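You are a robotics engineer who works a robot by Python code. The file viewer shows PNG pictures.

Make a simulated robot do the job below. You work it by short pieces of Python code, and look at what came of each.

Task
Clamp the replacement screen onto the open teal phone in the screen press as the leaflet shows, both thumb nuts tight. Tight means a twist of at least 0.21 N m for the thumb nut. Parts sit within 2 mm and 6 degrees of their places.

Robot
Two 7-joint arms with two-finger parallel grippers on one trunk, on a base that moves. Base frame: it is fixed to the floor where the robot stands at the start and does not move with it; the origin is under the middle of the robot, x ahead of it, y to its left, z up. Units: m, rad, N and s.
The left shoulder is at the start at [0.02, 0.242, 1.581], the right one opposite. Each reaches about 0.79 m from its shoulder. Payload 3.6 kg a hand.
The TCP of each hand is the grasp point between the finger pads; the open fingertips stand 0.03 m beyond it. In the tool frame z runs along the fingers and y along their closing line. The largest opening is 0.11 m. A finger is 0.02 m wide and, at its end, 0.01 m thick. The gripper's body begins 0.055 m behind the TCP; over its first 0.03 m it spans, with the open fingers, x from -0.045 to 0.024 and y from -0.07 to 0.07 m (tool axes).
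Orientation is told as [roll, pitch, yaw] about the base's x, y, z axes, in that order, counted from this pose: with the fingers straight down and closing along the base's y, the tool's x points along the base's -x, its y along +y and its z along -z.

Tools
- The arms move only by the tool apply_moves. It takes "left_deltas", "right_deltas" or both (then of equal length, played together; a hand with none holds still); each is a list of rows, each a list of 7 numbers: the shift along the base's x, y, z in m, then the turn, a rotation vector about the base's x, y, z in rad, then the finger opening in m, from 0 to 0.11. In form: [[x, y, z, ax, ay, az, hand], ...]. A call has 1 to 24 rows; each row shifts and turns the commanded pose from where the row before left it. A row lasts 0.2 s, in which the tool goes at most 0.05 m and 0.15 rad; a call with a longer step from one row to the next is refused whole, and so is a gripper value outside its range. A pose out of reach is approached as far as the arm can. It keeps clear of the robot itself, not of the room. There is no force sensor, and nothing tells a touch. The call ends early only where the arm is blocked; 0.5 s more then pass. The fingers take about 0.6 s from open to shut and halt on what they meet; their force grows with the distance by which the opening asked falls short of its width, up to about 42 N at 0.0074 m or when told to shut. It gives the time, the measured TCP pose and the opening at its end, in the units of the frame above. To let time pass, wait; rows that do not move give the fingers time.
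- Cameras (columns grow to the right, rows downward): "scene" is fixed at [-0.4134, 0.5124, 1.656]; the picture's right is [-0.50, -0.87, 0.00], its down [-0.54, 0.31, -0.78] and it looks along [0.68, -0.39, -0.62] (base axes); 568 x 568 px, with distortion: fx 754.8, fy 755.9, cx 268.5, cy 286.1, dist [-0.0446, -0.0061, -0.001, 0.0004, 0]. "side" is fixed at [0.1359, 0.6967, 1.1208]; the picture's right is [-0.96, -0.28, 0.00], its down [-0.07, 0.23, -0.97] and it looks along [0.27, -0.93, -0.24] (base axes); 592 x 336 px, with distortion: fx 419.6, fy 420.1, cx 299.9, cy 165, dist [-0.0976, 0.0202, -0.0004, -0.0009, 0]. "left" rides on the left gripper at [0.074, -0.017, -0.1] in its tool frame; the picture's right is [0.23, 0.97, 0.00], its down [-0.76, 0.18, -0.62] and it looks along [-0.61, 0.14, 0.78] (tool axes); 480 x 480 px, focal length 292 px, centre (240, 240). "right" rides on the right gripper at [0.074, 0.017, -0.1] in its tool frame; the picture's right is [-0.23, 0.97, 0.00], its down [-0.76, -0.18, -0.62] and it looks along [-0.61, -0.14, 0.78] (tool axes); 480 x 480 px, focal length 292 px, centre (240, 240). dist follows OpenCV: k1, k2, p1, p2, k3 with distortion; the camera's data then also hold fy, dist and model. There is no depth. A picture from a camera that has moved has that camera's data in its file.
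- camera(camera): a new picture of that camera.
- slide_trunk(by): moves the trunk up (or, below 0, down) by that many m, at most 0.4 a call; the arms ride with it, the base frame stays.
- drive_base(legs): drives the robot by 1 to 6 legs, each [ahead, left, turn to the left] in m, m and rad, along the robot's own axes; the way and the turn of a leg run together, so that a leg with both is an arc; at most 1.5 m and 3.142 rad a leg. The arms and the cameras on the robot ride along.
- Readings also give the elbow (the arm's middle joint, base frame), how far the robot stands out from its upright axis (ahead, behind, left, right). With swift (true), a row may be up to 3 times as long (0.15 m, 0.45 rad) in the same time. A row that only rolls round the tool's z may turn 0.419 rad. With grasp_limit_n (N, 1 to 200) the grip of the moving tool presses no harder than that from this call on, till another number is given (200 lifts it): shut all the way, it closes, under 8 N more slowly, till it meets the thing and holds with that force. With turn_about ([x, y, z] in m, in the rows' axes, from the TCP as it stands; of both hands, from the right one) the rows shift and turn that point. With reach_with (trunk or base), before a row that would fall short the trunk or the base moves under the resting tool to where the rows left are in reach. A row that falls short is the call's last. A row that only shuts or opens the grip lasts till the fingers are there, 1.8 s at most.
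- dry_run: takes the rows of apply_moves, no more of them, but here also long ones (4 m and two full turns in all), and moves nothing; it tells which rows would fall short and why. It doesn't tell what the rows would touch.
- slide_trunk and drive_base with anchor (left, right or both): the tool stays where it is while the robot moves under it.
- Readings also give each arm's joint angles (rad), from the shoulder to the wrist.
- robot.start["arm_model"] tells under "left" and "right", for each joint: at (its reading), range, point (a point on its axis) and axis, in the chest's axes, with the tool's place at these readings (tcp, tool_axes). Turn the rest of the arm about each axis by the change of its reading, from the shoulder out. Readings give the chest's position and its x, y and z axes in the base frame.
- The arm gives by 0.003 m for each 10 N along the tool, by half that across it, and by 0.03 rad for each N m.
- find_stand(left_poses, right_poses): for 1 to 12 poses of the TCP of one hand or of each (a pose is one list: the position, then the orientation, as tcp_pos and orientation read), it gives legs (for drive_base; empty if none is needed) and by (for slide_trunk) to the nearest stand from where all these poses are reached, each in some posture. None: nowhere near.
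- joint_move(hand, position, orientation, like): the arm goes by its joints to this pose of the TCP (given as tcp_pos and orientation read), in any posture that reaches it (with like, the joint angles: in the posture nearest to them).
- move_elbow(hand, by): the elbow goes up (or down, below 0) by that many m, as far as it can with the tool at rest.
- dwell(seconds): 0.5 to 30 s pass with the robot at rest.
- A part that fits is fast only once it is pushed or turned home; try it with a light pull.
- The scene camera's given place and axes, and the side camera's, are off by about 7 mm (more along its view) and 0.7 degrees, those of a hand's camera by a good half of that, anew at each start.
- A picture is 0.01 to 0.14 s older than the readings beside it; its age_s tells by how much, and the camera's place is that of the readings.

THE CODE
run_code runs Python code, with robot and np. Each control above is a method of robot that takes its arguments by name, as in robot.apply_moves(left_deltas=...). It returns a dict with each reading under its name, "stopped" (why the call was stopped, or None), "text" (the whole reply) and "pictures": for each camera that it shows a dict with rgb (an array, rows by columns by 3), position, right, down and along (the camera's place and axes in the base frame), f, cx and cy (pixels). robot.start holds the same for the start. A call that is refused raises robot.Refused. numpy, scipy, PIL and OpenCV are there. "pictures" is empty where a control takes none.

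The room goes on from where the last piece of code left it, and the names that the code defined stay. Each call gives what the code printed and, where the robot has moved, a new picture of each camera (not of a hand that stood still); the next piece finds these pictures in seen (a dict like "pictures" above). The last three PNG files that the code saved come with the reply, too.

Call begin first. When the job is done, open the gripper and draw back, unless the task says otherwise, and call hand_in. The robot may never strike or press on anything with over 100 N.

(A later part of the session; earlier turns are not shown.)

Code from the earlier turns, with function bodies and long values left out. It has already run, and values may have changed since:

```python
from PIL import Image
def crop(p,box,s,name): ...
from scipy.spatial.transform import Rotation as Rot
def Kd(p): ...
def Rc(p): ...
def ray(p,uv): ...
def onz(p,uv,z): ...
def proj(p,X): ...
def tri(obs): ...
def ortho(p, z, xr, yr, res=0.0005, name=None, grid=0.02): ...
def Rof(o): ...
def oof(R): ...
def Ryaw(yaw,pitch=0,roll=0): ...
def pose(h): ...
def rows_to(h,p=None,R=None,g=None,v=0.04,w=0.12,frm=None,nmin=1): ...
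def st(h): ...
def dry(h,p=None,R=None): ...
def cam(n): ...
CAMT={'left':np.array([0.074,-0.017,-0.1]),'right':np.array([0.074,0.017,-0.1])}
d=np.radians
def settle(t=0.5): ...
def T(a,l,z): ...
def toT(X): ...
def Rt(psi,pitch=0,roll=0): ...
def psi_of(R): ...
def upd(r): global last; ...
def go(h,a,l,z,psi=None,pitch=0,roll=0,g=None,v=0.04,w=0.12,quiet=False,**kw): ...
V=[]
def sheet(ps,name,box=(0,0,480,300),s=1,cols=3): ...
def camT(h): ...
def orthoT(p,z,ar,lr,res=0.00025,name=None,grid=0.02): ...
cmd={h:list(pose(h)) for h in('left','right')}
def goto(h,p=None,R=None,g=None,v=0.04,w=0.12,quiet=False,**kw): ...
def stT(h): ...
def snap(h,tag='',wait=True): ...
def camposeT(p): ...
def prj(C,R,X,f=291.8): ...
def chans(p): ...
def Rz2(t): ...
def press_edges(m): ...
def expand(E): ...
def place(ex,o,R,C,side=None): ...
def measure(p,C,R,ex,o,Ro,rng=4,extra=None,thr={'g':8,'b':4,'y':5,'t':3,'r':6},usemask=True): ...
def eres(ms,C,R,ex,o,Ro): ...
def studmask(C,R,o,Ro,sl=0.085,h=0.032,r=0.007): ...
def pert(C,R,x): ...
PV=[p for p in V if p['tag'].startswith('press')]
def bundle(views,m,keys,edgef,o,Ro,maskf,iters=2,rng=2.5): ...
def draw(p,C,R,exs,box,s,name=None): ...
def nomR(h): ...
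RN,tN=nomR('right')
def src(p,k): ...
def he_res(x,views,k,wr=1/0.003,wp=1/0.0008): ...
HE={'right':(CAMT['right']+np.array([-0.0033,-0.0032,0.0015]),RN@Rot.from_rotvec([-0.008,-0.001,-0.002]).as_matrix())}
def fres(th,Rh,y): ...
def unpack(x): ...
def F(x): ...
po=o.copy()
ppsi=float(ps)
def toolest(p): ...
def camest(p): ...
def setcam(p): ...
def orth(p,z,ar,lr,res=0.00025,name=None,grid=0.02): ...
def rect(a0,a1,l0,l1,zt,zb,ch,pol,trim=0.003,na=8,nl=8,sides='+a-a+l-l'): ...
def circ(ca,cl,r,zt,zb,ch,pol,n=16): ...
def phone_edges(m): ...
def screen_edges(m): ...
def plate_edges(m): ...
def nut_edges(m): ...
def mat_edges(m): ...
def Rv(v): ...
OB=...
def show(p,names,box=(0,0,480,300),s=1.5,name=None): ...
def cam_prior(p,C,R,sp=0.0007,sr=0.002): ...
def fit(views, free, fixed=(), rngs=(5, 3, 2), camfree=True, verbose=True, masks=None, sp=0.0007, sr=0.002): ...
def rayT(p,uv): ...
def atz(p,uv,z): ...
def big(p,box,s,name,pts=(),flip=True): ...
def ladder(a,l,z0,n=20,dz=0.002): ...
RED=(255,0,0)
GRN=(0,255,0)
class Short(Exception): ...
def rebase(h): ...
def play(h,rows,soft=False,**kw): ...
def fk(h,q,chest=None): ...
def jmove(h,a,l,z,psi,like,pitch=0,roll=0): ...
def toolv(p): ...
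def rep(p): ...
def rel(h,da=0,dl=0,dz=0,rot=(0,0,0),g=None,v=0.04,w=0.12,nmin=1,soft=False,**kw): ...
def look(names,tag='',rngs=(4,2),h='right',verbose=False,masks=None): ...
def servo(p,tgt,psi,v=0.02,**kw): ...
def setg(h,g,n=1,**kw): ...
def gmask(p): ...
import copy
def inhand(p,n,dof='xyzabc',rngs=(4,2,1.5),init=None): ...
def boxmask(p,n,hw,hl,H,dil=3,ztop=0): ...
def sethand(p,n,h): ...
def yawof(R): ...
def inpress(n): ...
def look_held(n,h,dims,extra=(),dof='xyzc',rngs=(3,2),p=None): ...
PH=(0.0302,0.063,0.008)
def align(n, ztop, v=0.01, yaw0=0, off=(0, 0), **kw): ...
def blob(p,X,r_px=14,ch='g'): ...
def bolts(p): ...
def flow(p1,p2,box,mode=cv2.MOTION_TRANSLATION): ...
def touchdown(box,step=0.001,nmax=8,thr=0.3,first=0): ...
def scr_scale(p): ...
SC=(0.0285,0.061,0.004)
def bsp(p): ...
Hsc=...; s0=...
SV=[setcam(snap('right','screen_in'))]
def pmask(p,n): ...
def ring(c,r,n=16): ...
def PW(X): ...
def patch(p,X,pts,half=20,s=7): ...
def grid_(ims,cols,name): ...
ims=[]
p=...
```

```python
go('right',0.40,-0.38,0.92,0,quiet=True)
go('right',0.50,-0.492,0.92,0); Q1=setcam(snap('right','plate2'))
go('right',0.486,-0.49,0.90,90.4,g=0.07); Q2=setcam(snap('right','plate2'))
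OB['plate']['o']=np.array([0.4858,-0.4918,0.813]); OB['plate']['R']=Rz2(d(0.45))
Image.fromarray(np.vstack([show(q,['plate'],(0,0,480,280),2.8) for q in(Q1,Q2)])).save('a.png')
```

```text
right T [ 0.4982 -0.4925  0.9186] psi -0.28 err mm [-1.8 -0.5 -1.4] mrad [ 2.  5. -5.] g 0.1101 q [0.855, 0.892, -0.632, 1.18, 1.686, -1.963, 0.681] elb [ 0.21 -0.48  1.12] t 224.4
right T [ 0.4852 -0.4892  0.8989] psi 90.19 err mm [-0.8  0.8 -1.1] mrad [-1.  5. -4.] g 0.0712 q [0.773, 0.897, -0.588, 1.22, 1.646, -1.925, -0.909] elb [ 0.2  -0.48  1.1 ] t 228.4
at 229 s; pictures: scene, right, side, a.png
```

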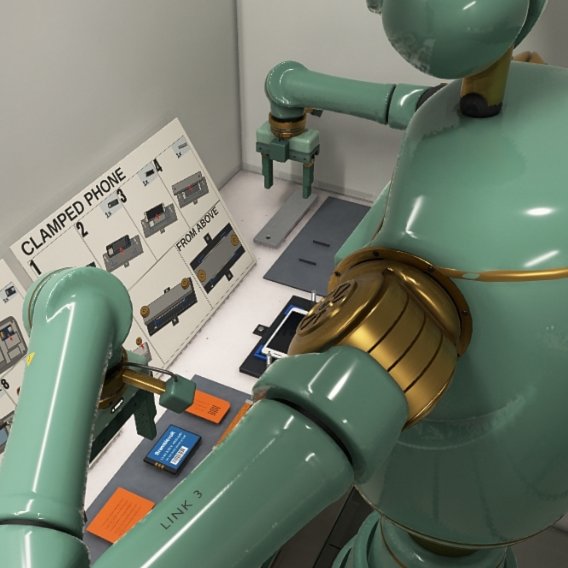

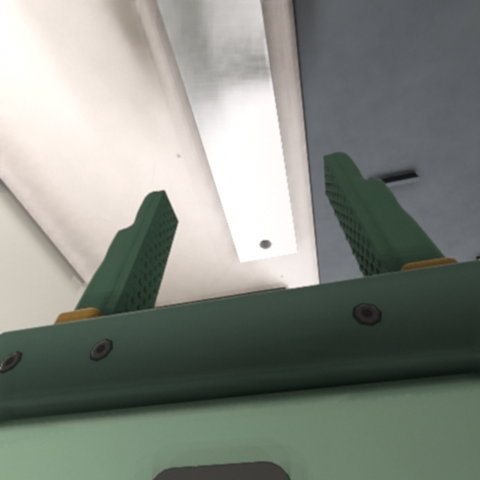

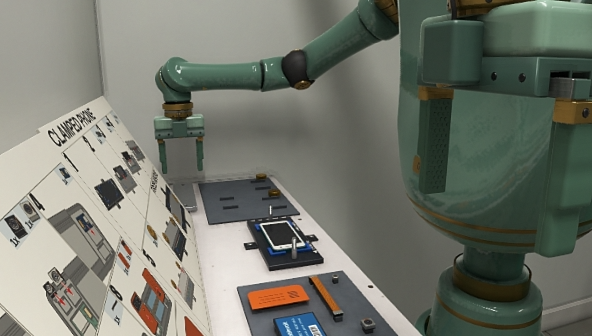

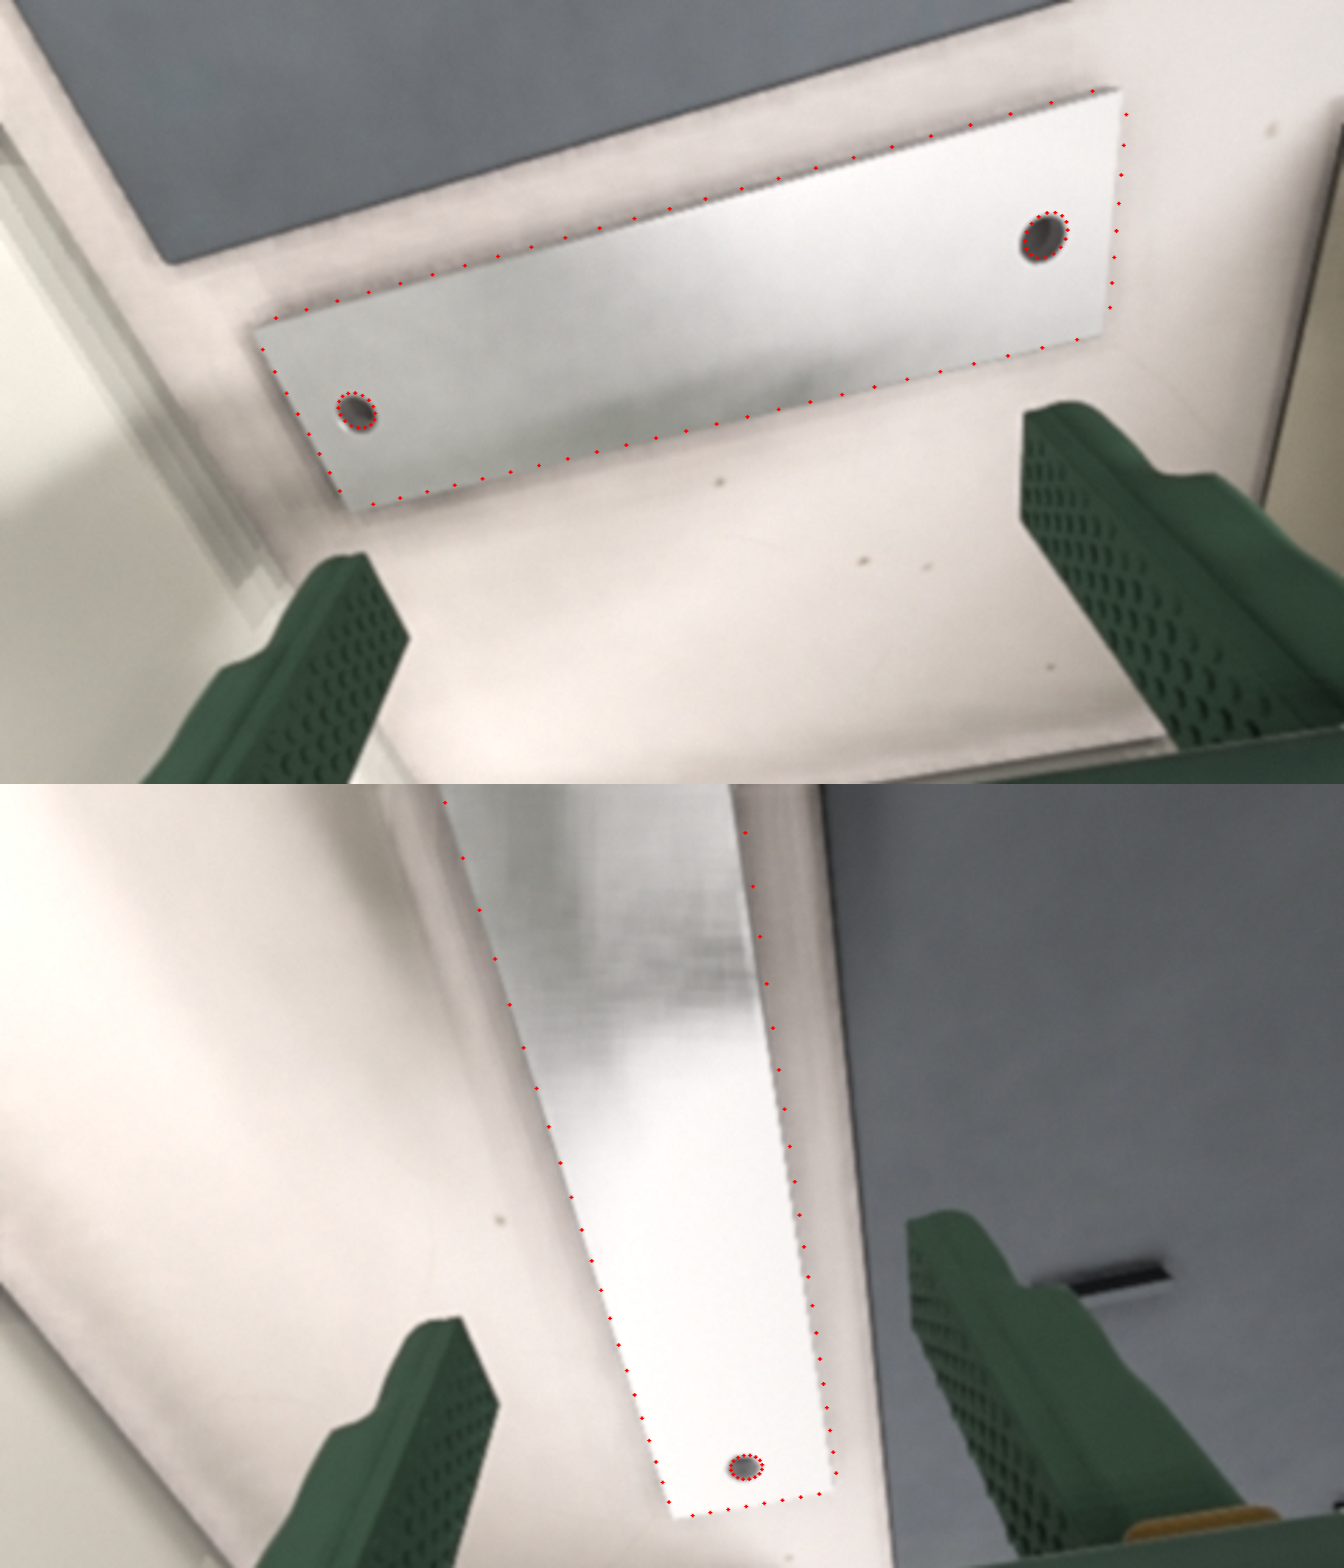

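```python
fit([Q1,Q2],{'plate':('xyzc',[])},['mat'],rngs=(4,2,1.5))
o=OB['plate']['o'].copy(); yw=yawof(OB['plate']['R'])
tg=o+Rz2(d(yw))@np.array([0,-0.015,0])
servo(Q2,[tg[0],tg[1],0.852],90+yw,v=0.02,g=0.062)
p=look(['plate','mat'])
servo(p,[tg[0],tg[1],o[2]+0.0212],90+yw,v=0.006)
p=look(['plate','mat'],verbose=True)
show(p,['plate'],(60,0,420,300),3.5,'a.png');
```

```text
plate n 132 med 0.23 o [ 0.4862 -0.4915  0.8121] yaw 0.50 normal [0. 0.] 
mat n 46 med 0.09 o [ 0.3474 -0.4562  0.8045] yaw 0.44 normal [0.    0.001] 
vision tool [ 0.4869 -0.5055  0.8539] psi 90.37 tilt [-0.0033 -0.0004] | vis-read [-1.3  0.   2.3] | vis-cmd [-0.6  0.1  1.5] [ 2.  4. -5.]
plate n 48 med 0.23 o [ 0.4862 -0.4915  0.8121] yaw 0.50 normal [0. 0.] 
mat n 3 med 0.28 o [ 0.3474 -0.4562  0.8045] yaw 0.44 normal [0.    0.001] 
vision tool [ 0.4857 -0.5067  0.8368] psi 90.29 tilt [ 0.0004 -0.0021] | vis-read [-0.6  0.6  1.6] | vis-cmd [-1.2 -0.1  5. ] [ 0.  4. -9.]
at 232 s; pictures: scene, right, side, a.png
```

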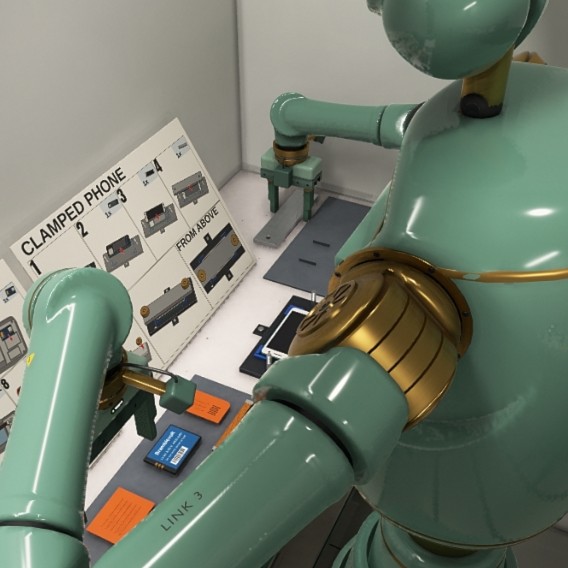

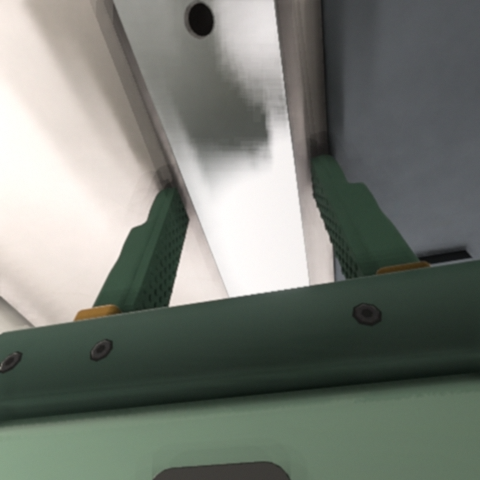

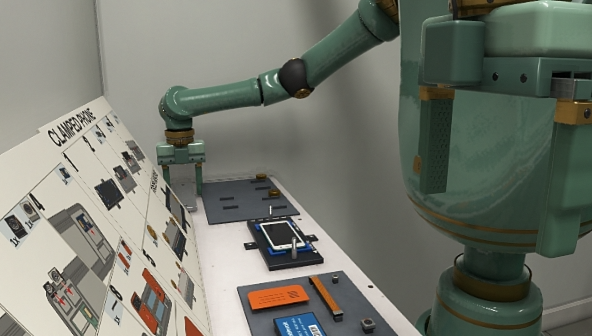

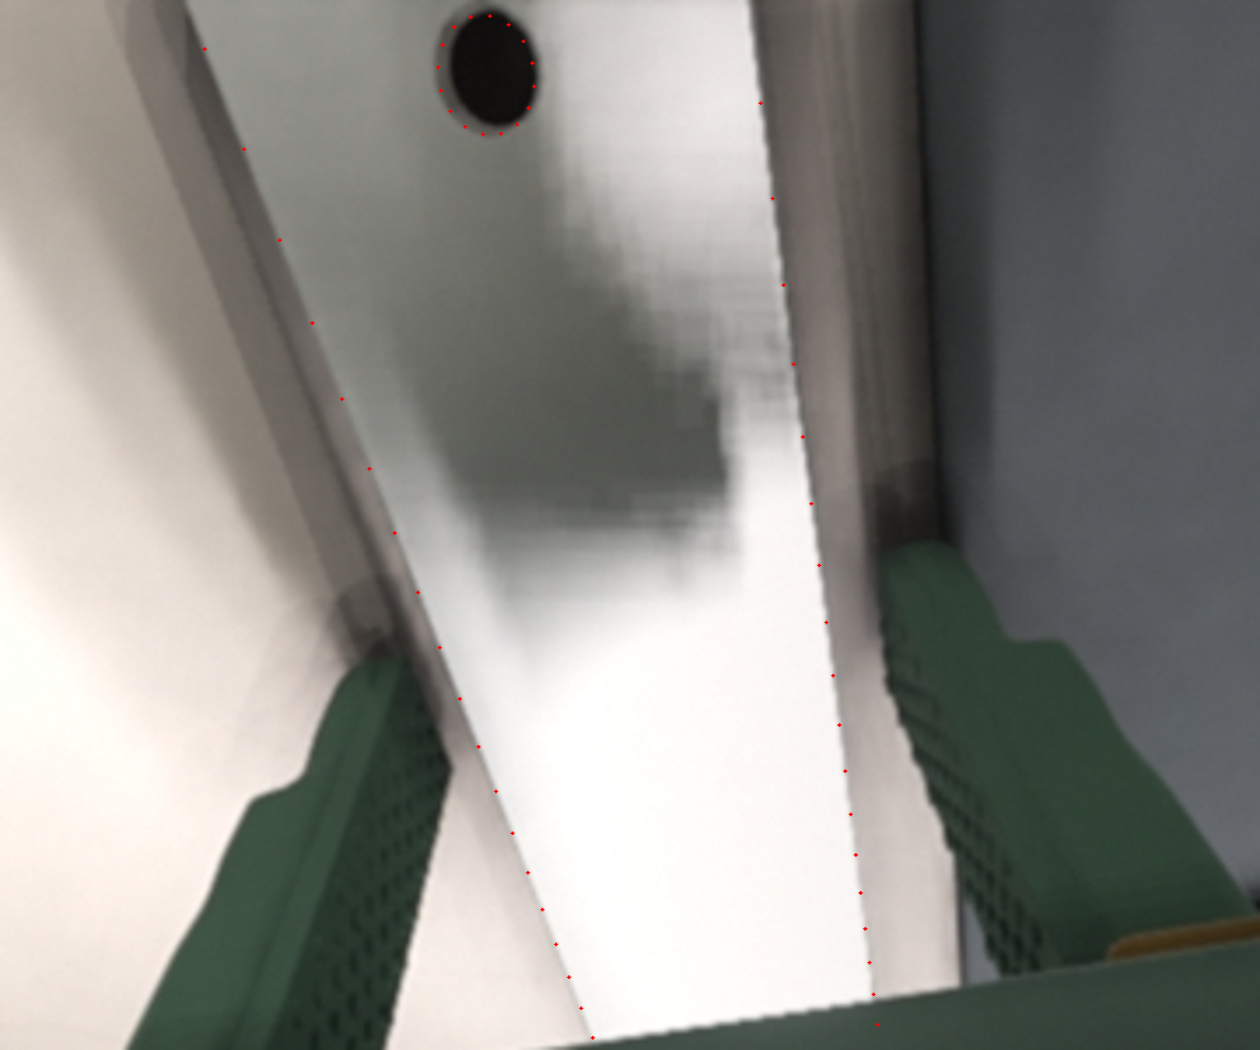

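```python
rel('right',dz=0.0055); 
rel('right',da=0.0008,rot=(0,0,d(0.15)),g=0.055); settle(); stT('right')
rel('right',dz=-0.0026); settle(); stT('right')
setg('right',0.0,grasp_limit_n=42)
p=setcam(snap('right','held')); PLg=p; stT('right')
rel('right',dz=0.012,v=0.004)
p=setcam(snap('right','held')); print(flow(PLg,p,(175,0,230,50)))
rel('right',dz=0.05,v=0.015)
go('right',0.36,-0.46,0.90,90.4,v=0.02)
p=setcam(snap('right','held')); print(flow(PLg,p,(175,0,230,50))); PLh=p
```

```text
right T [ 0.4881 -0.5074  0.837 ] psi 90.82 err mm [ 0.4 -0.8 -0.3] mrad [ 0.  4. -2.] g 0.0558 q [0.757, 0.799, -0.588, 0.979, 1.484, -1.714, -1.157] elb [ 0.21 -0.46  1.08] t 234.1
right T [ 0.4875 -0.5071  0.8345] psi 90.93 err mm [-0.2 -0.5 -0.2] mrad [ 0.  6. -0.] g 0.0558 q [0.756, 0.796, -0.588, 0.969, 1.478, -1.705, -1.166] elb [ 0.21 -0.46  1.09] t 235.3
grip 0.0496
right T [ 0.487  -0.5084  0.8334] psi 90.93 err mm [-0.7 -1.8 -1.3] mrad [ 0.  3. -0.] g 0.0496 q [0.75, 0.799, -0.586, 0.979, 1.48, -1.703, -1.162] elb [ 0.21 -0.46  1.08] t 236.5
[ 0.1612 -0.14  ]
right T [ 0.3603 -0.4611  0.9008] psi 90.47 err mm [ 0.3 -1.1  0.8] mrad [-1. -2.  1.] g 0.0496 q [0.26, 1.3, -0.466, 1.85, 1.717, -1.637, -0.702] elb [ 0.09 -0.54  1.16] t 241.3
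[0.2056 0.2968]
at 242 s; pictures: scene, right, side
```

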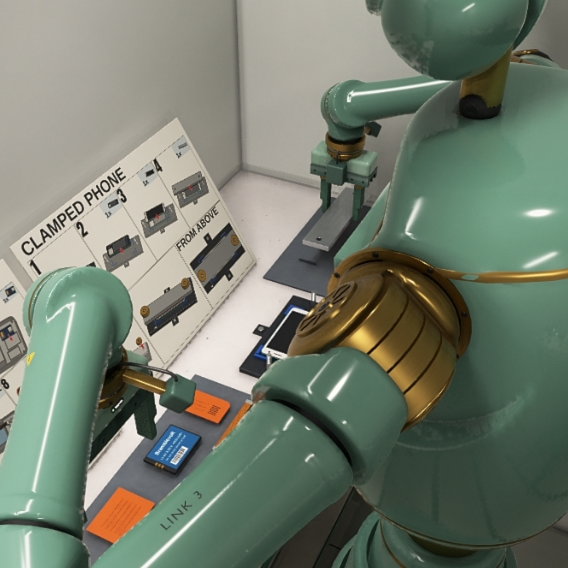

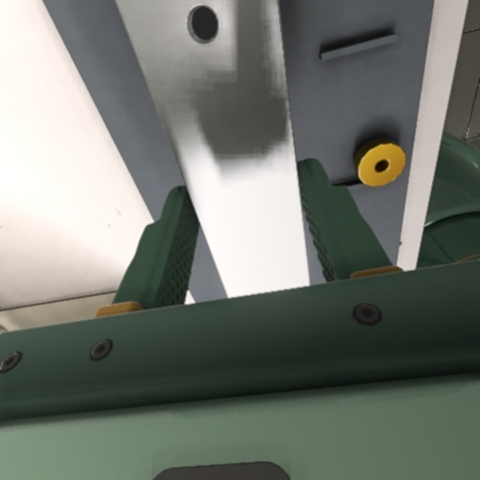

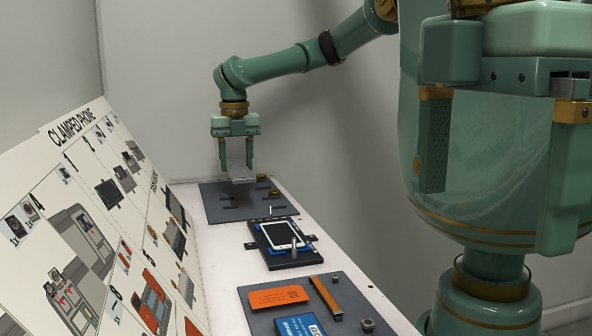

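```python
Hpl=(np.array([-0.0155,0,0.0215]),np.array([[0,-1,0],[-1,0,0],[0,0,-1.]]))
Hpl=inhand(PLh,'plate','xyzc',init=Hpl)
print(inhand(PLh,'plate','xyzabc',init=Hpl)[0]); sethand(PLh,'plate',Hpl)
show(PLh,['plate'],(60,0,420,300),3.5,'a.png')
RNL=Rot.from_matrix([robot.start['pictures']['left'] and Rof(robot.start['left_orientation']).T@Rc(robot.start['pictures']['left'])]).mean().as_matrix()
RNL=np.diag([1,-1,1.])@RN@np.diag([-1,1,1.]); print(RNL)
HE['left']=(CAMT['left'].copy(),RNL.copy())
rebase('left'); stT('left')
r=robot.dry_run(left_deltas=rows_to('left',T(0.33,0.10,1.0),Rt(-45,-10),None,1,3,frm=cmd['left'])+rows_to('left',T(0.33,-0.005,0.89),Rt(-90,-20),None,1,3,frm=(T(0.33,0.10,1.0),Rt(-45,-10)))); print(r['text'])
```

```text
plate in hand [-15.8   -0.32  22.96] axes [ 0. -0. -1.] [-1.     -0.0059 -0.    ]
plate in hand [-15.78  -0.26  22.21] axes [ 0.0164 -0.0078 -0.9998] [-0.9999 -0.0035 -0.0164]
[-0.0158 -0.0003  0.0222]
[[ 0.2274 -0.7618 -0.6066]
 [ 0.9738  0.1778  0.1417]
 [-0.0001 -0.6229  0.7823]]
left T [0.2992 0.2953 1.0515] psi -0.23 err mm [-0.5  0.1  0.4] mrad [1. 1. 1.] g 0.1101 q [0.817, 1.292, -0.681, 2.496, 2.278, -2.222, 1.895] elb [0.15 0.54 1.19] t 242.3
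every row is in reach
at 242 s; pictures: scene, side, a.png
```

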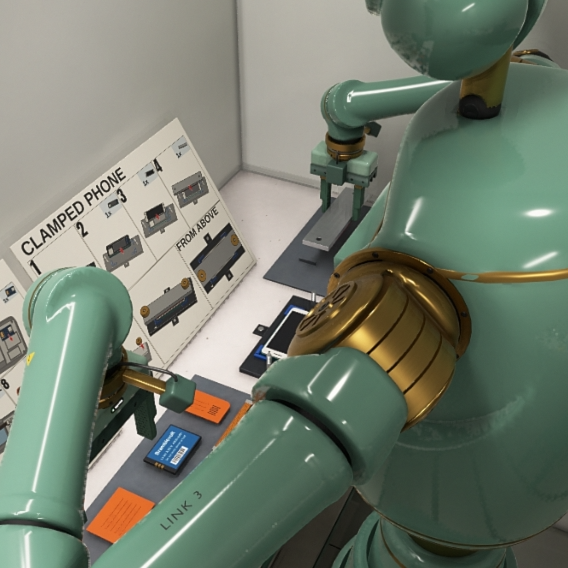

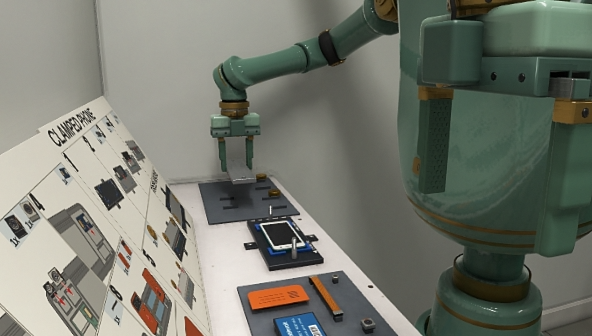

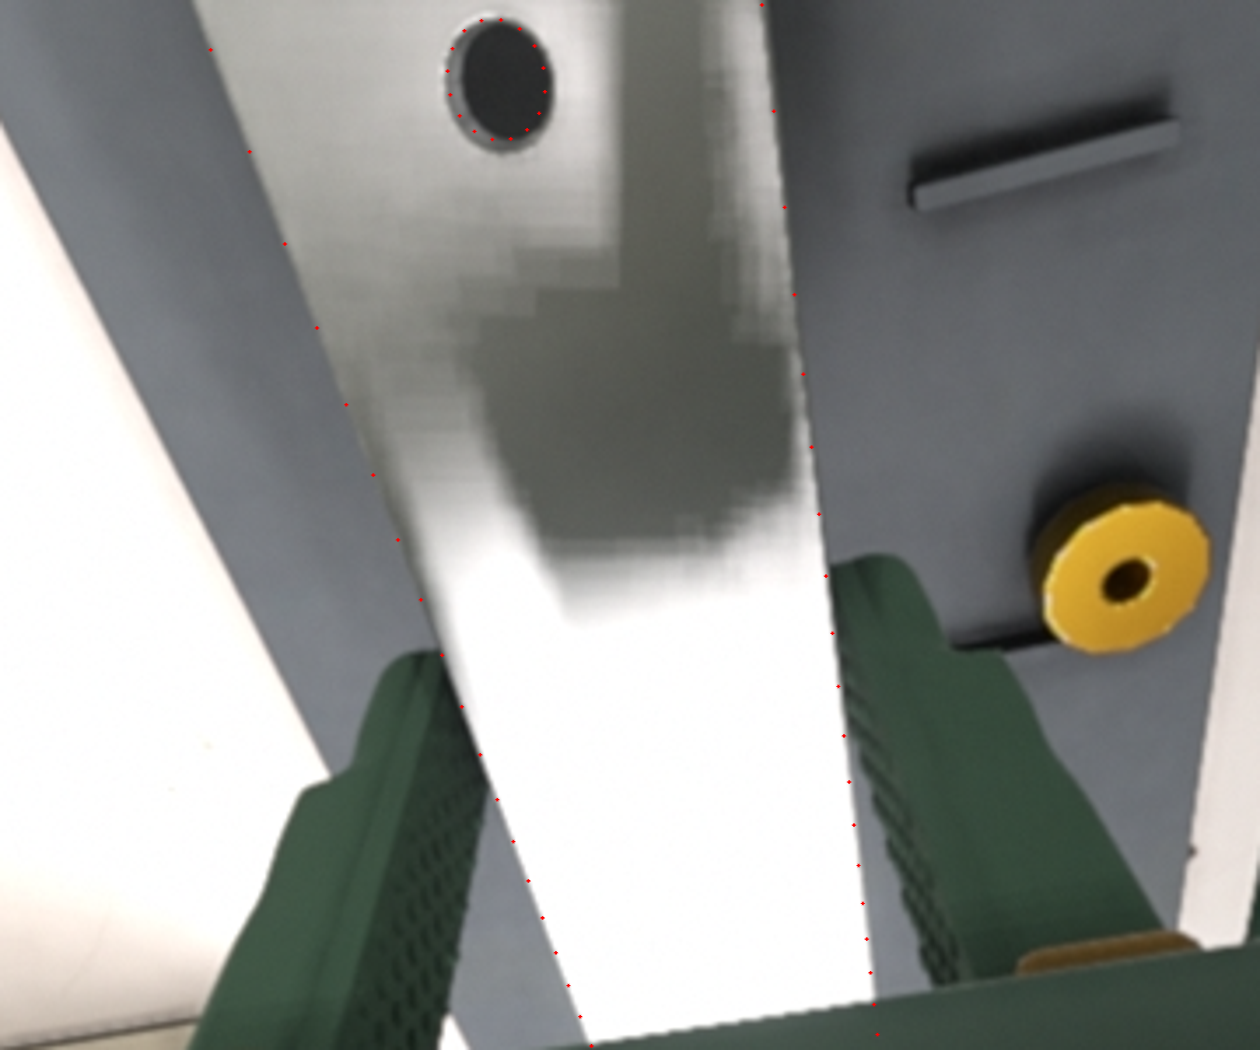

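```python
def toolpt(uv,z,h='right'):
    th,Rh=HE[h]; v=Rh@np.array([(uv[0]-239.5)/291.8,(uv[1]-239.5)/291.8,1]); return th+v*(z-th[2])/v[2]
hole=toolpt((202.5,23.2),0.0220); print(hole)
Hpl=(np.array([hole[0]-0.084,0,0.022]),np.array([[0,-1,0],[-1,0,0],[0,0,-1.]]))
go('right',0.3234,-0.178+Hpl[0][0],0.895,90.43,v=0.025)
go('left',0.33,0.10,1.0,-45,-10)
go('left',0.33,-0.005,0.895,-90,-20,v=0.03)
PLT=(0.0252,0.0995,0.012)
def pmask2(p,n): return studmask(p['C'],p['R'],po,Rz2(ppsi),0.084,0.037,0.006)|boxmask(p,'phone',*PH,ztop=0.003)|boxmask(p,'plate',*PLT)
def look_plate():
    p=setcam(snap('right','held')); sethand(p,'plate',Hpl)
    fit([p],{},['press'],rngs=(3,2),masks=pmask2); rep(p); sethand(p,'plate',Hpl); inpress('plate'); return p
p=look_plate()
q=setcam(snap('left','obs'))
show(q,['press'],(100,100,400,320),4.5,'a.png');
```

```text
[0.068  0.0006 0.022 ]
right T [ 0.3221 -0.1933  0.8943] psi 90.24 err mm [-1.3  0.7 -0.7] mrad [-1. -0. -3.] g 0.0496 q [0.593, 0.756, -0.955, 2.217, 1.651, -2.232, 0.346] elb [ 0.18 -0.44  1.04] t 245.0
left T [0.3302 0.1001 0.9995] psi -44.75 err mm [ 0.2  0.1 -0.5] mrad [ 2. -2.  5.] g 0.1101 q [0.906, 0.571, -1.042, 2.363, 1.953, -2.447, 1.642] elb [0.27 0.39 1.07] t 247.6
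left T [ 0.3285 -0.0046  0.8944] psi -89.95 err mm [-1.5  0.4 -0.6] mrad [4. 2. 0.] g 0.1101 q [0.459, 0.23, -0.878, 2.012, 1.389, -2.143, 0.283] elb [0.18 0.29 0.97] t 249.5
press n 35 med 0.09 o [ 0.3233 -0.178   0.8109] yaw 0.43 normal [0. 0.] 
vision tool [ 0.3235 -0.1932  0.8948] psi 90.28 tilt [0.     0.0002] | vis-read [0.4 0.7 0.1] | vis-cmd [ 0.1  0.8 -0.2] [ 0. -0. -3.]
plate in press frame mm [ 0.16  0.79 61.87] yaw -0.15 normal [-0.     -0.0002]
at 251 s; pictures: scene, right, left, side, a.png
```

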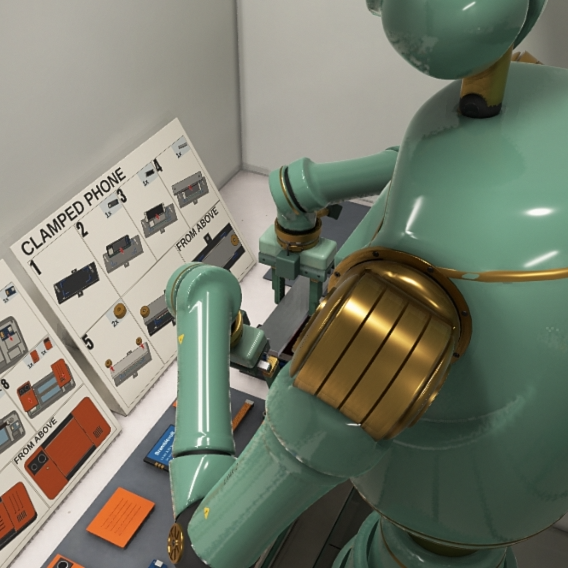

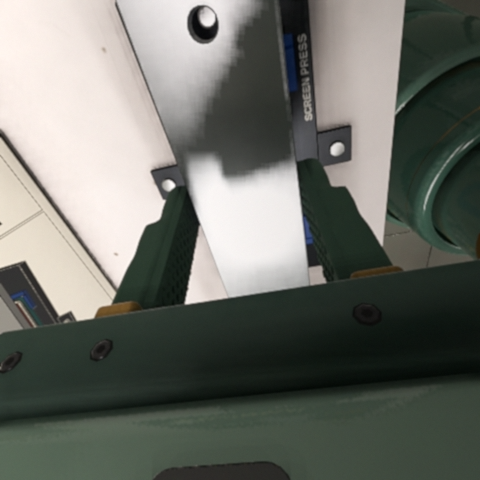

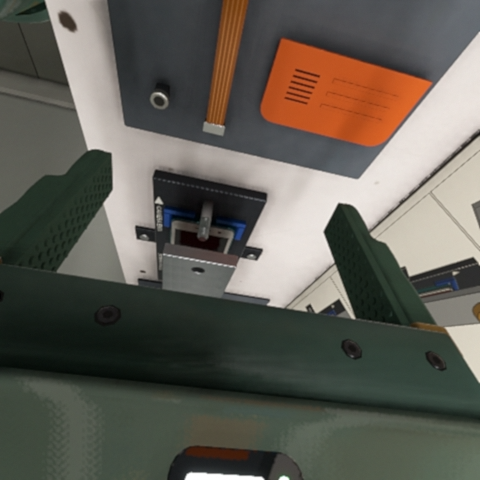

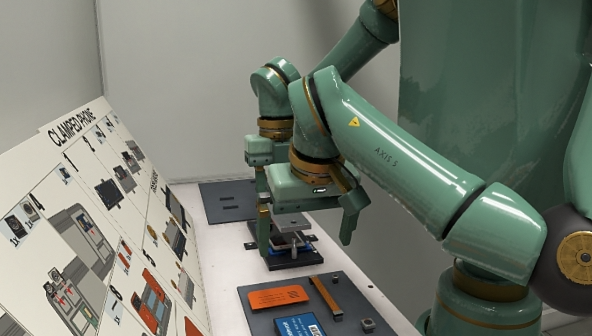

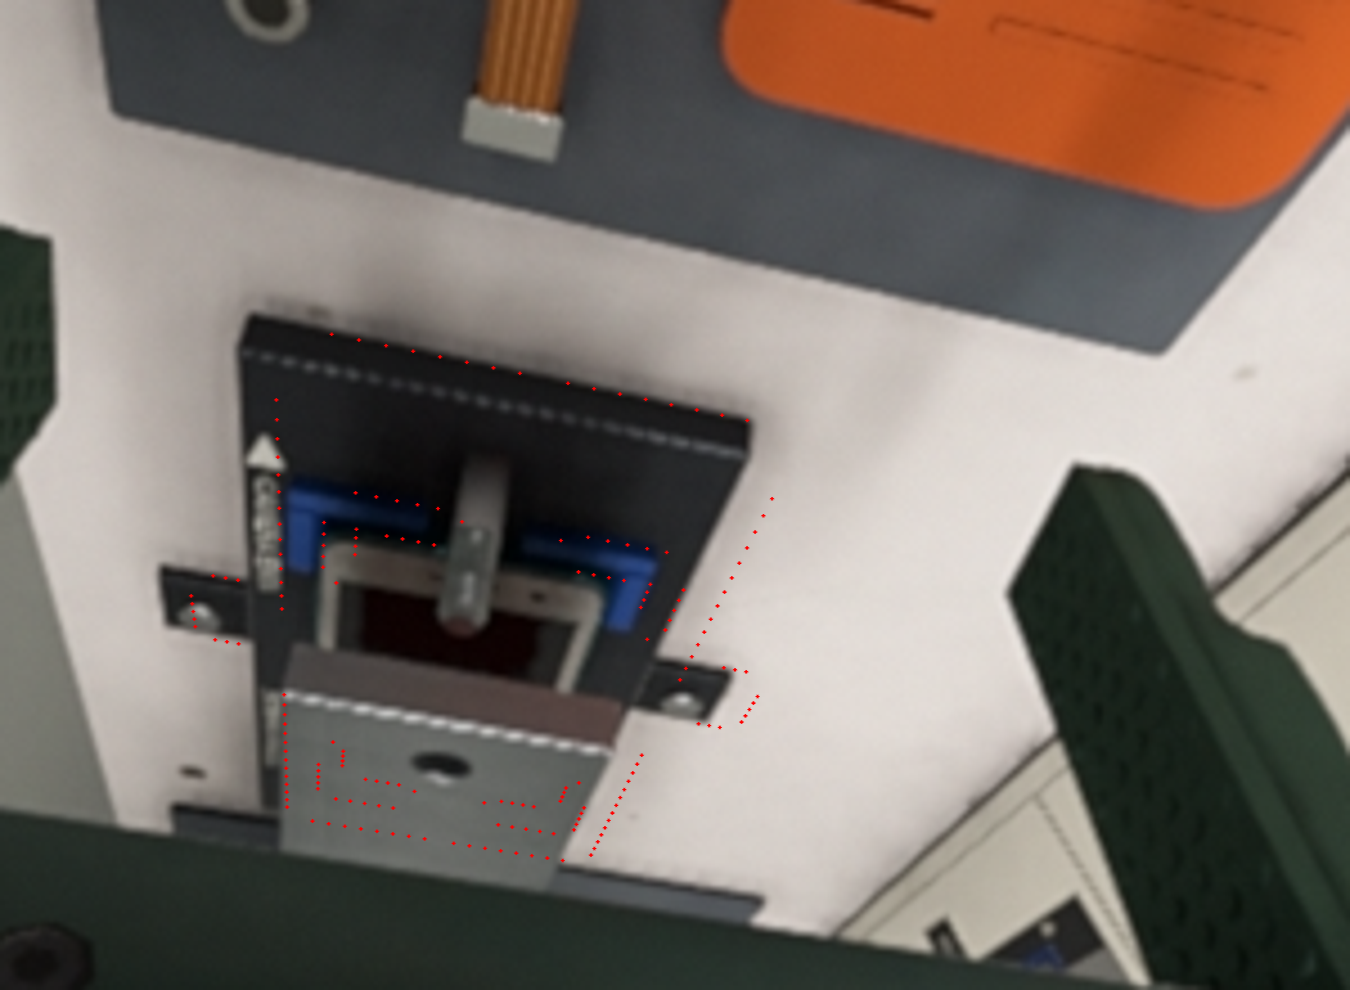

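```python
q['C']=q['C']+np.array([0.006,0,0])
fit([q],{},['press'],rngs=(5,3,2),masks=pmask2,sp=0.005,sr=0.006)
t,R=toolest(q); HE['left']=(R.T@(q['C']-t),R.T@q['R']); print(HE['left'][0],Rot.from_matrix(RNL.T@HE['left'][1]).as_rotvec())
V.append(p); align('plate',0.0473,v=0.005)
p=look_plate()
def look_left():
    q=setcam(snap('left','obs',False)); fit([q],{},['press'],rngs=(3,2),masks=pmask2,sp=0.002,sr=0.003,verbose=False); return q
def OW(n,X): return OB[n]['o']+np.asarray(X)@OB[n]['R'].T
def plate_pts():
    return [(PW(ring([0,s_*0.084,0.036],0.003)),RED) for s_ in(1,-1)]+[(OW('plate',ring([0,s_*0.084,0],0.0048)),GRN) for s_ in(1,-1)]+[(OW('plate',[[x,0.099,z] for x in(-.025,-.0125,0,.0125,.025) for z in(0,-0.0093)]),GRN)]
q=look_left()
def duo():
    a=big(p,(172,0,232,60),12,None,plate_pts(),False); b=patch(q,PW([0,0.088,0.036]),plate_pts(),45,8)
    Image.fromarray(np.hstack([a,b[::-1,::-1]])).save('a.png')
duo()
```

```text
press n 88 med 0.10 o [ 0.3233 -0.178   0.8109] yaw 0.43 normal [0. 0.] 
[ 0.0733 -0.0108 -0.102 ] [ 0.0033  0.0048 -0.0032]
move mm [ -0.11  -0.79 -14.57] yaw 0.15
press n 55 med 0.10 o [ 0.3233 -0.178   0.8109] yaw 0.43 normal [0. 0.] 
vision tool [ 0.3235 -0.1944  0.8807] psi 90.33 tilt [-0.001  -0.0006] | vis-read [ 0.6 -0.3  0.1] | vis-cmd [0.3 0.4 0.2] [-1.  1. -4.]
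plate in press frame mm [ 0.15 -0.49 47.75] yaw -0.10 normal [0.001  0.0006]
at 252 s; pictures: scene, right, side, a.png
```

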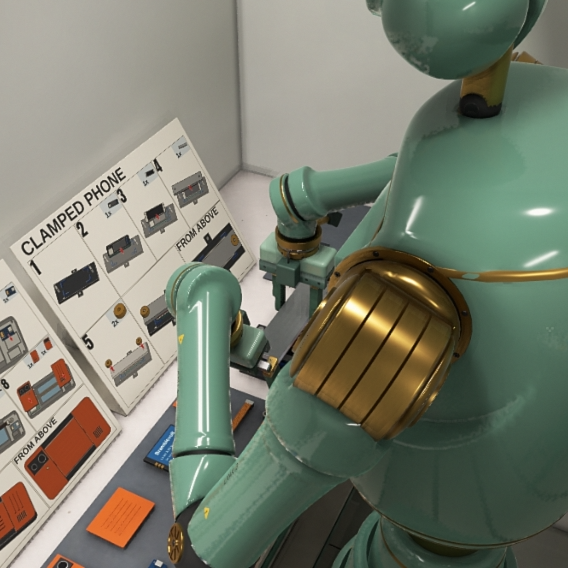

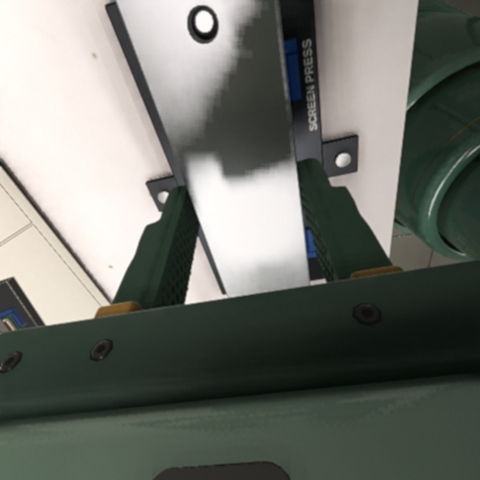

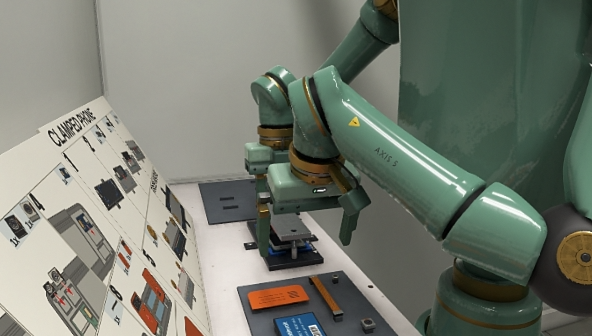

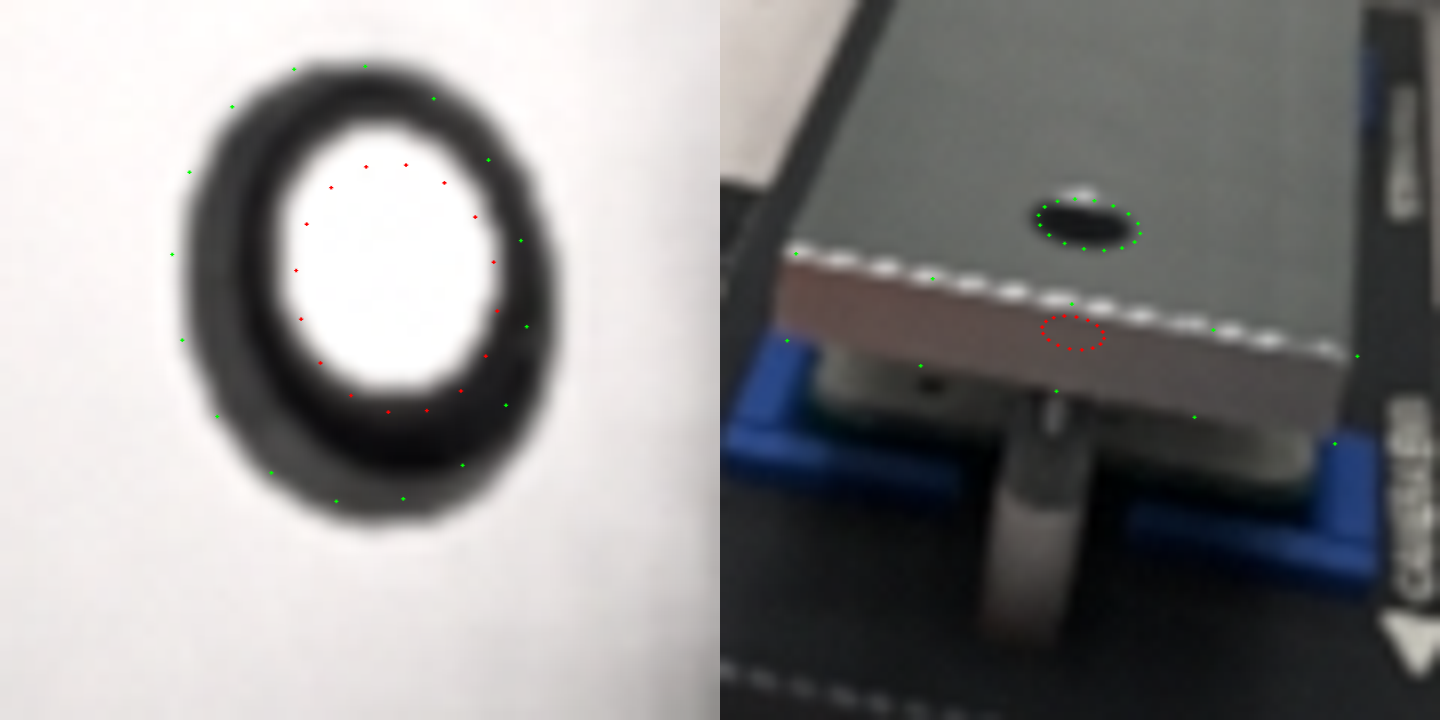

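```python
Hpl=(np.array([-0.0162,-0.0001,0.022]),Rz2(-0.0)@np.array([[0,-1,0],[-1,0,0],[0,0,-1.]])@Rz2(-0.0065))
rel('right',da=0.0001,dl=-0.0004,dz=-0.001,rot=(0,0,d(0.4)))
p=look_plate(); q=look_left(); duo()
```

```text
press n 56 med 0.10 o [ 0.3233 -0.178   0.8109] yaw 0.43 normal [0. 0.] 
vision tool [ 0.3232 -0.1952  0.88  ] psi 90.86 tilt [-0.0003 -0.0009] | vis-read [ 0.6 -0.3  0.3] | vis-cmd [-0.2 -0.1  0.6] [-1.  0. -2.]
plate in press frame mm [-0.21 -1.11 47.08] yaw 0.05 normal [0.0003 0.0009]
at 253 s; pictures: scene, side, a.png
```

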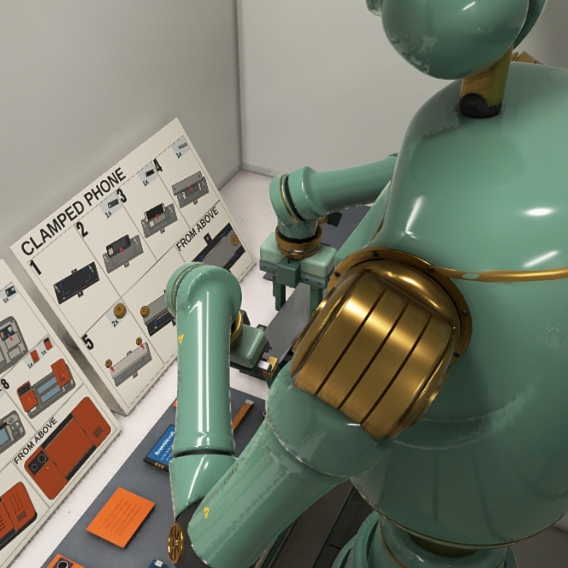

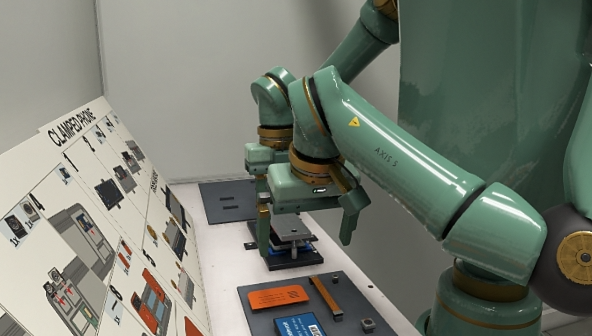

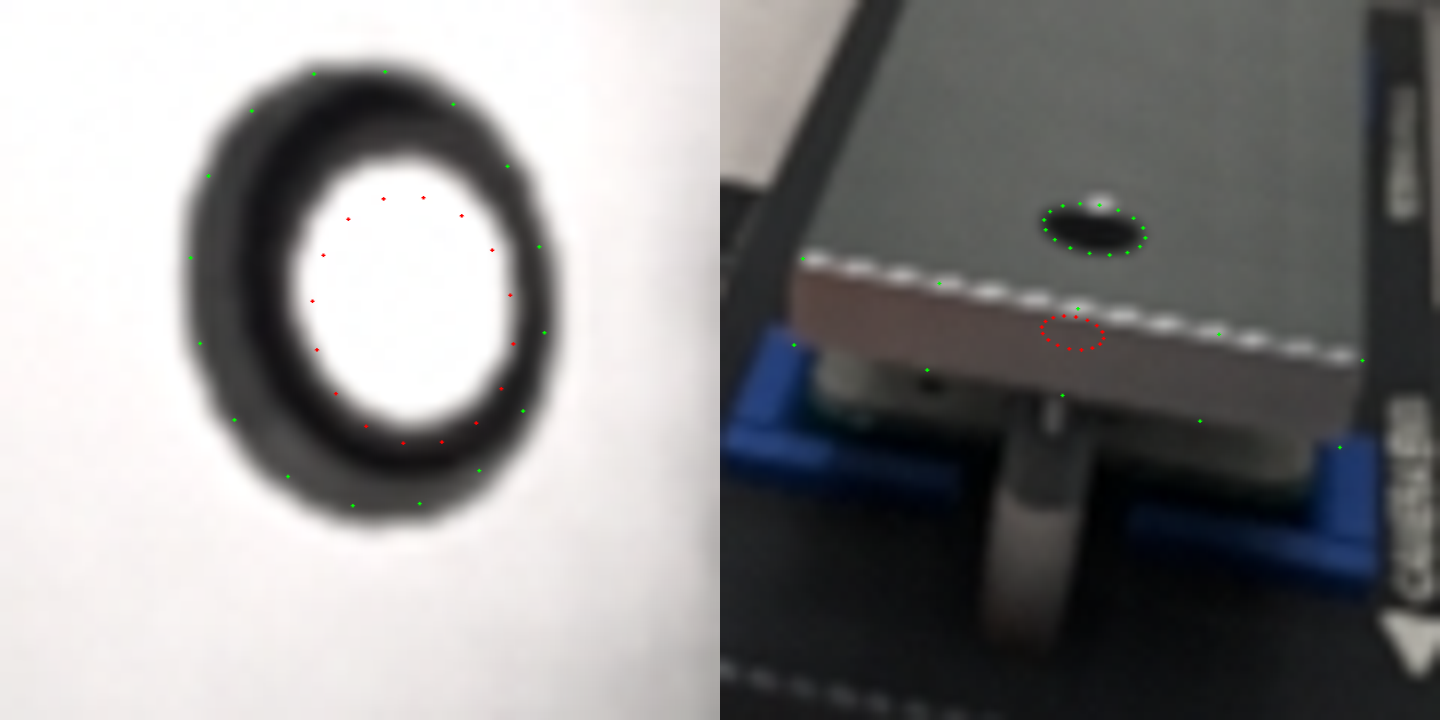

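```python
rel('right',da=0.0001,dl=0.0003,dz=-0.006,v=0.0015)
p=look_plate(); q=look_left(); duo(); stT('right')
```

```text
press n 54 med 0.10 o [ 0.3233 -0.178   0.8109] yaw 0.43 normal [0. 0.] 
vision tool [ 0.3243 -0.194   0.8738] psi 90.85 tilt [-0.0007 -0.001 ] | vis-read [-0.6  0.4  0.1] | vis-cmd [0.8 0.9 0.4] [-1.  1. -2.]
plate in press frame mm [ 0.89  0.13 40.9 ] yaw 0.04 normal [0.0007 0.001 ]
right T [ 0.3251 -0.1936  0.8739] psi 90.87 err mm [1.6 1.3 0.5] mrad [ 0.  0. -2.] g 0.0496 q [0.538, 0.74, -0.946, 2.166, 1.552, -2.169, 0.251] elb [ 0.17 -0.44  1.04] t 255.1
at 255 s; pictures: scene, right, side, a.png
```

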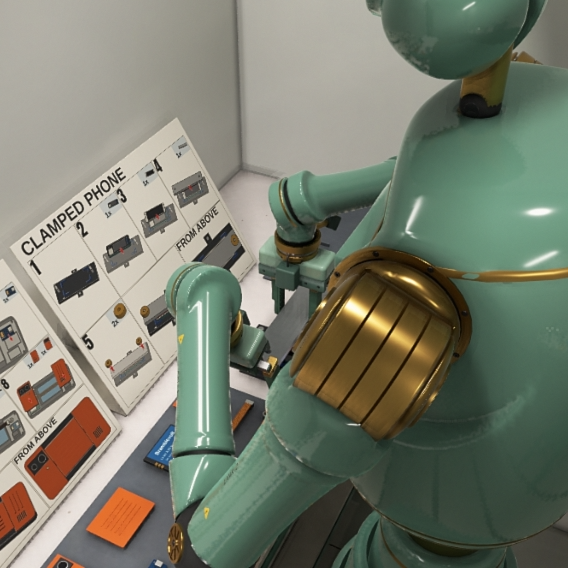

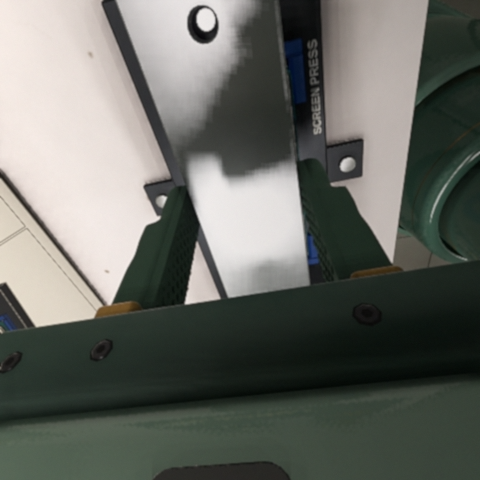

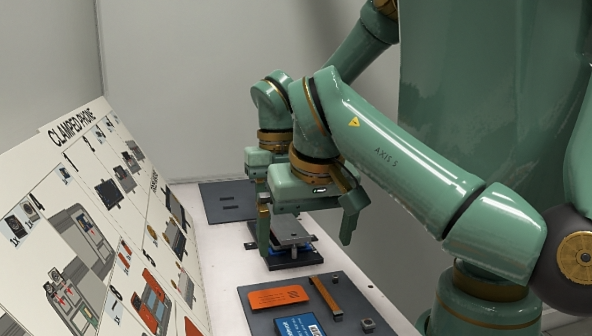

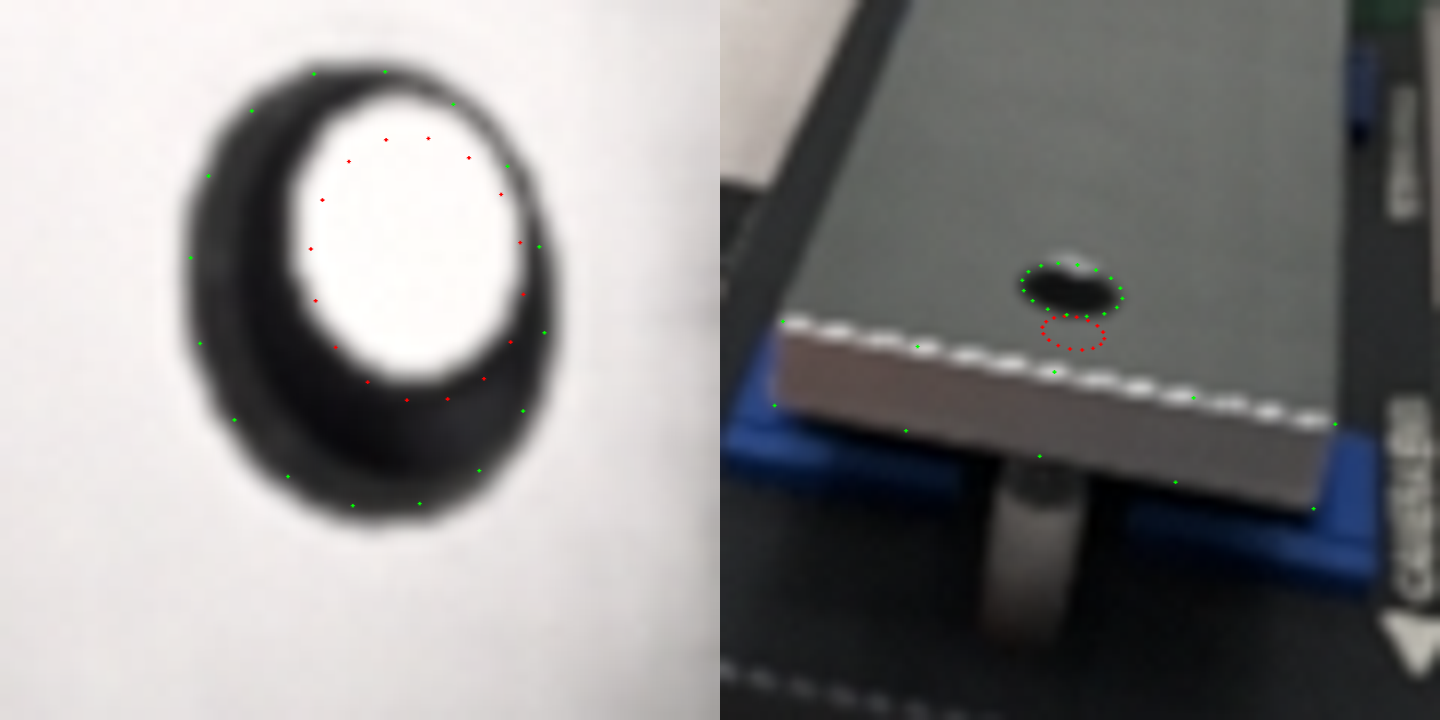

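```python
rel('right',da=-0.0006,dl=-0.0008,dz=-0.008,v=0.002)
p=look_plate()
align('plate',0.024,v=0.002,off=(0,-0.0006))
p=look_plate(); q=look_left(); duo(); stT('right')
```

```text
press n 58 med 0.17 o [ 0.3233 -0.178   0.8109] yaw 0.43 normal [0. 0.] 
vision tool [ 0.3237 -0.1956  0.8666] psi 90.86 tilt [ 0.0004 -0.0014] | vis-read [0.8 0.3 1. ] | vis-cmd [0.8 0.1 1.1] [-1. -0. -2.]
plate in press frame mm [ 0.28 -1.46 33.63] yaw 0.05 normal [-0.0004  0.0014]
move mm [-0.3   0.86 -9.63] yaw -0.05
press n 59 med 0.17 o [ 0.3233 -0.178   0.8109] yaw 0.43 normal [0. 0.] 
vision tool [ 0.3233 -0.1956  0.8562] psi 90.85 tilt [ 0.0001 -0.002 ] | vis-read [ 0.3 -0.6  0.6] | vis-cmd [ 0.7 -0.7  0.4] [-2. -0. -1.]
plate in press frame mm [-0.17 -1.45 23.27] yaw 0.05 normal [-0.     0.002]
right T [ 0.3229 -0.1949  0.8556] psi 90.76 err mm [ 0.3 -0.1 -0.2] mrad [-1. -0. -3.] g 0.0496 q [0.496, 0.731, -0.942, 2.129, 1.475, -2.112, 0.187] elb [ 0.16 -0.43  1.03] t 258.7
at 259 s; pictures: scene, right, side, a.png
```

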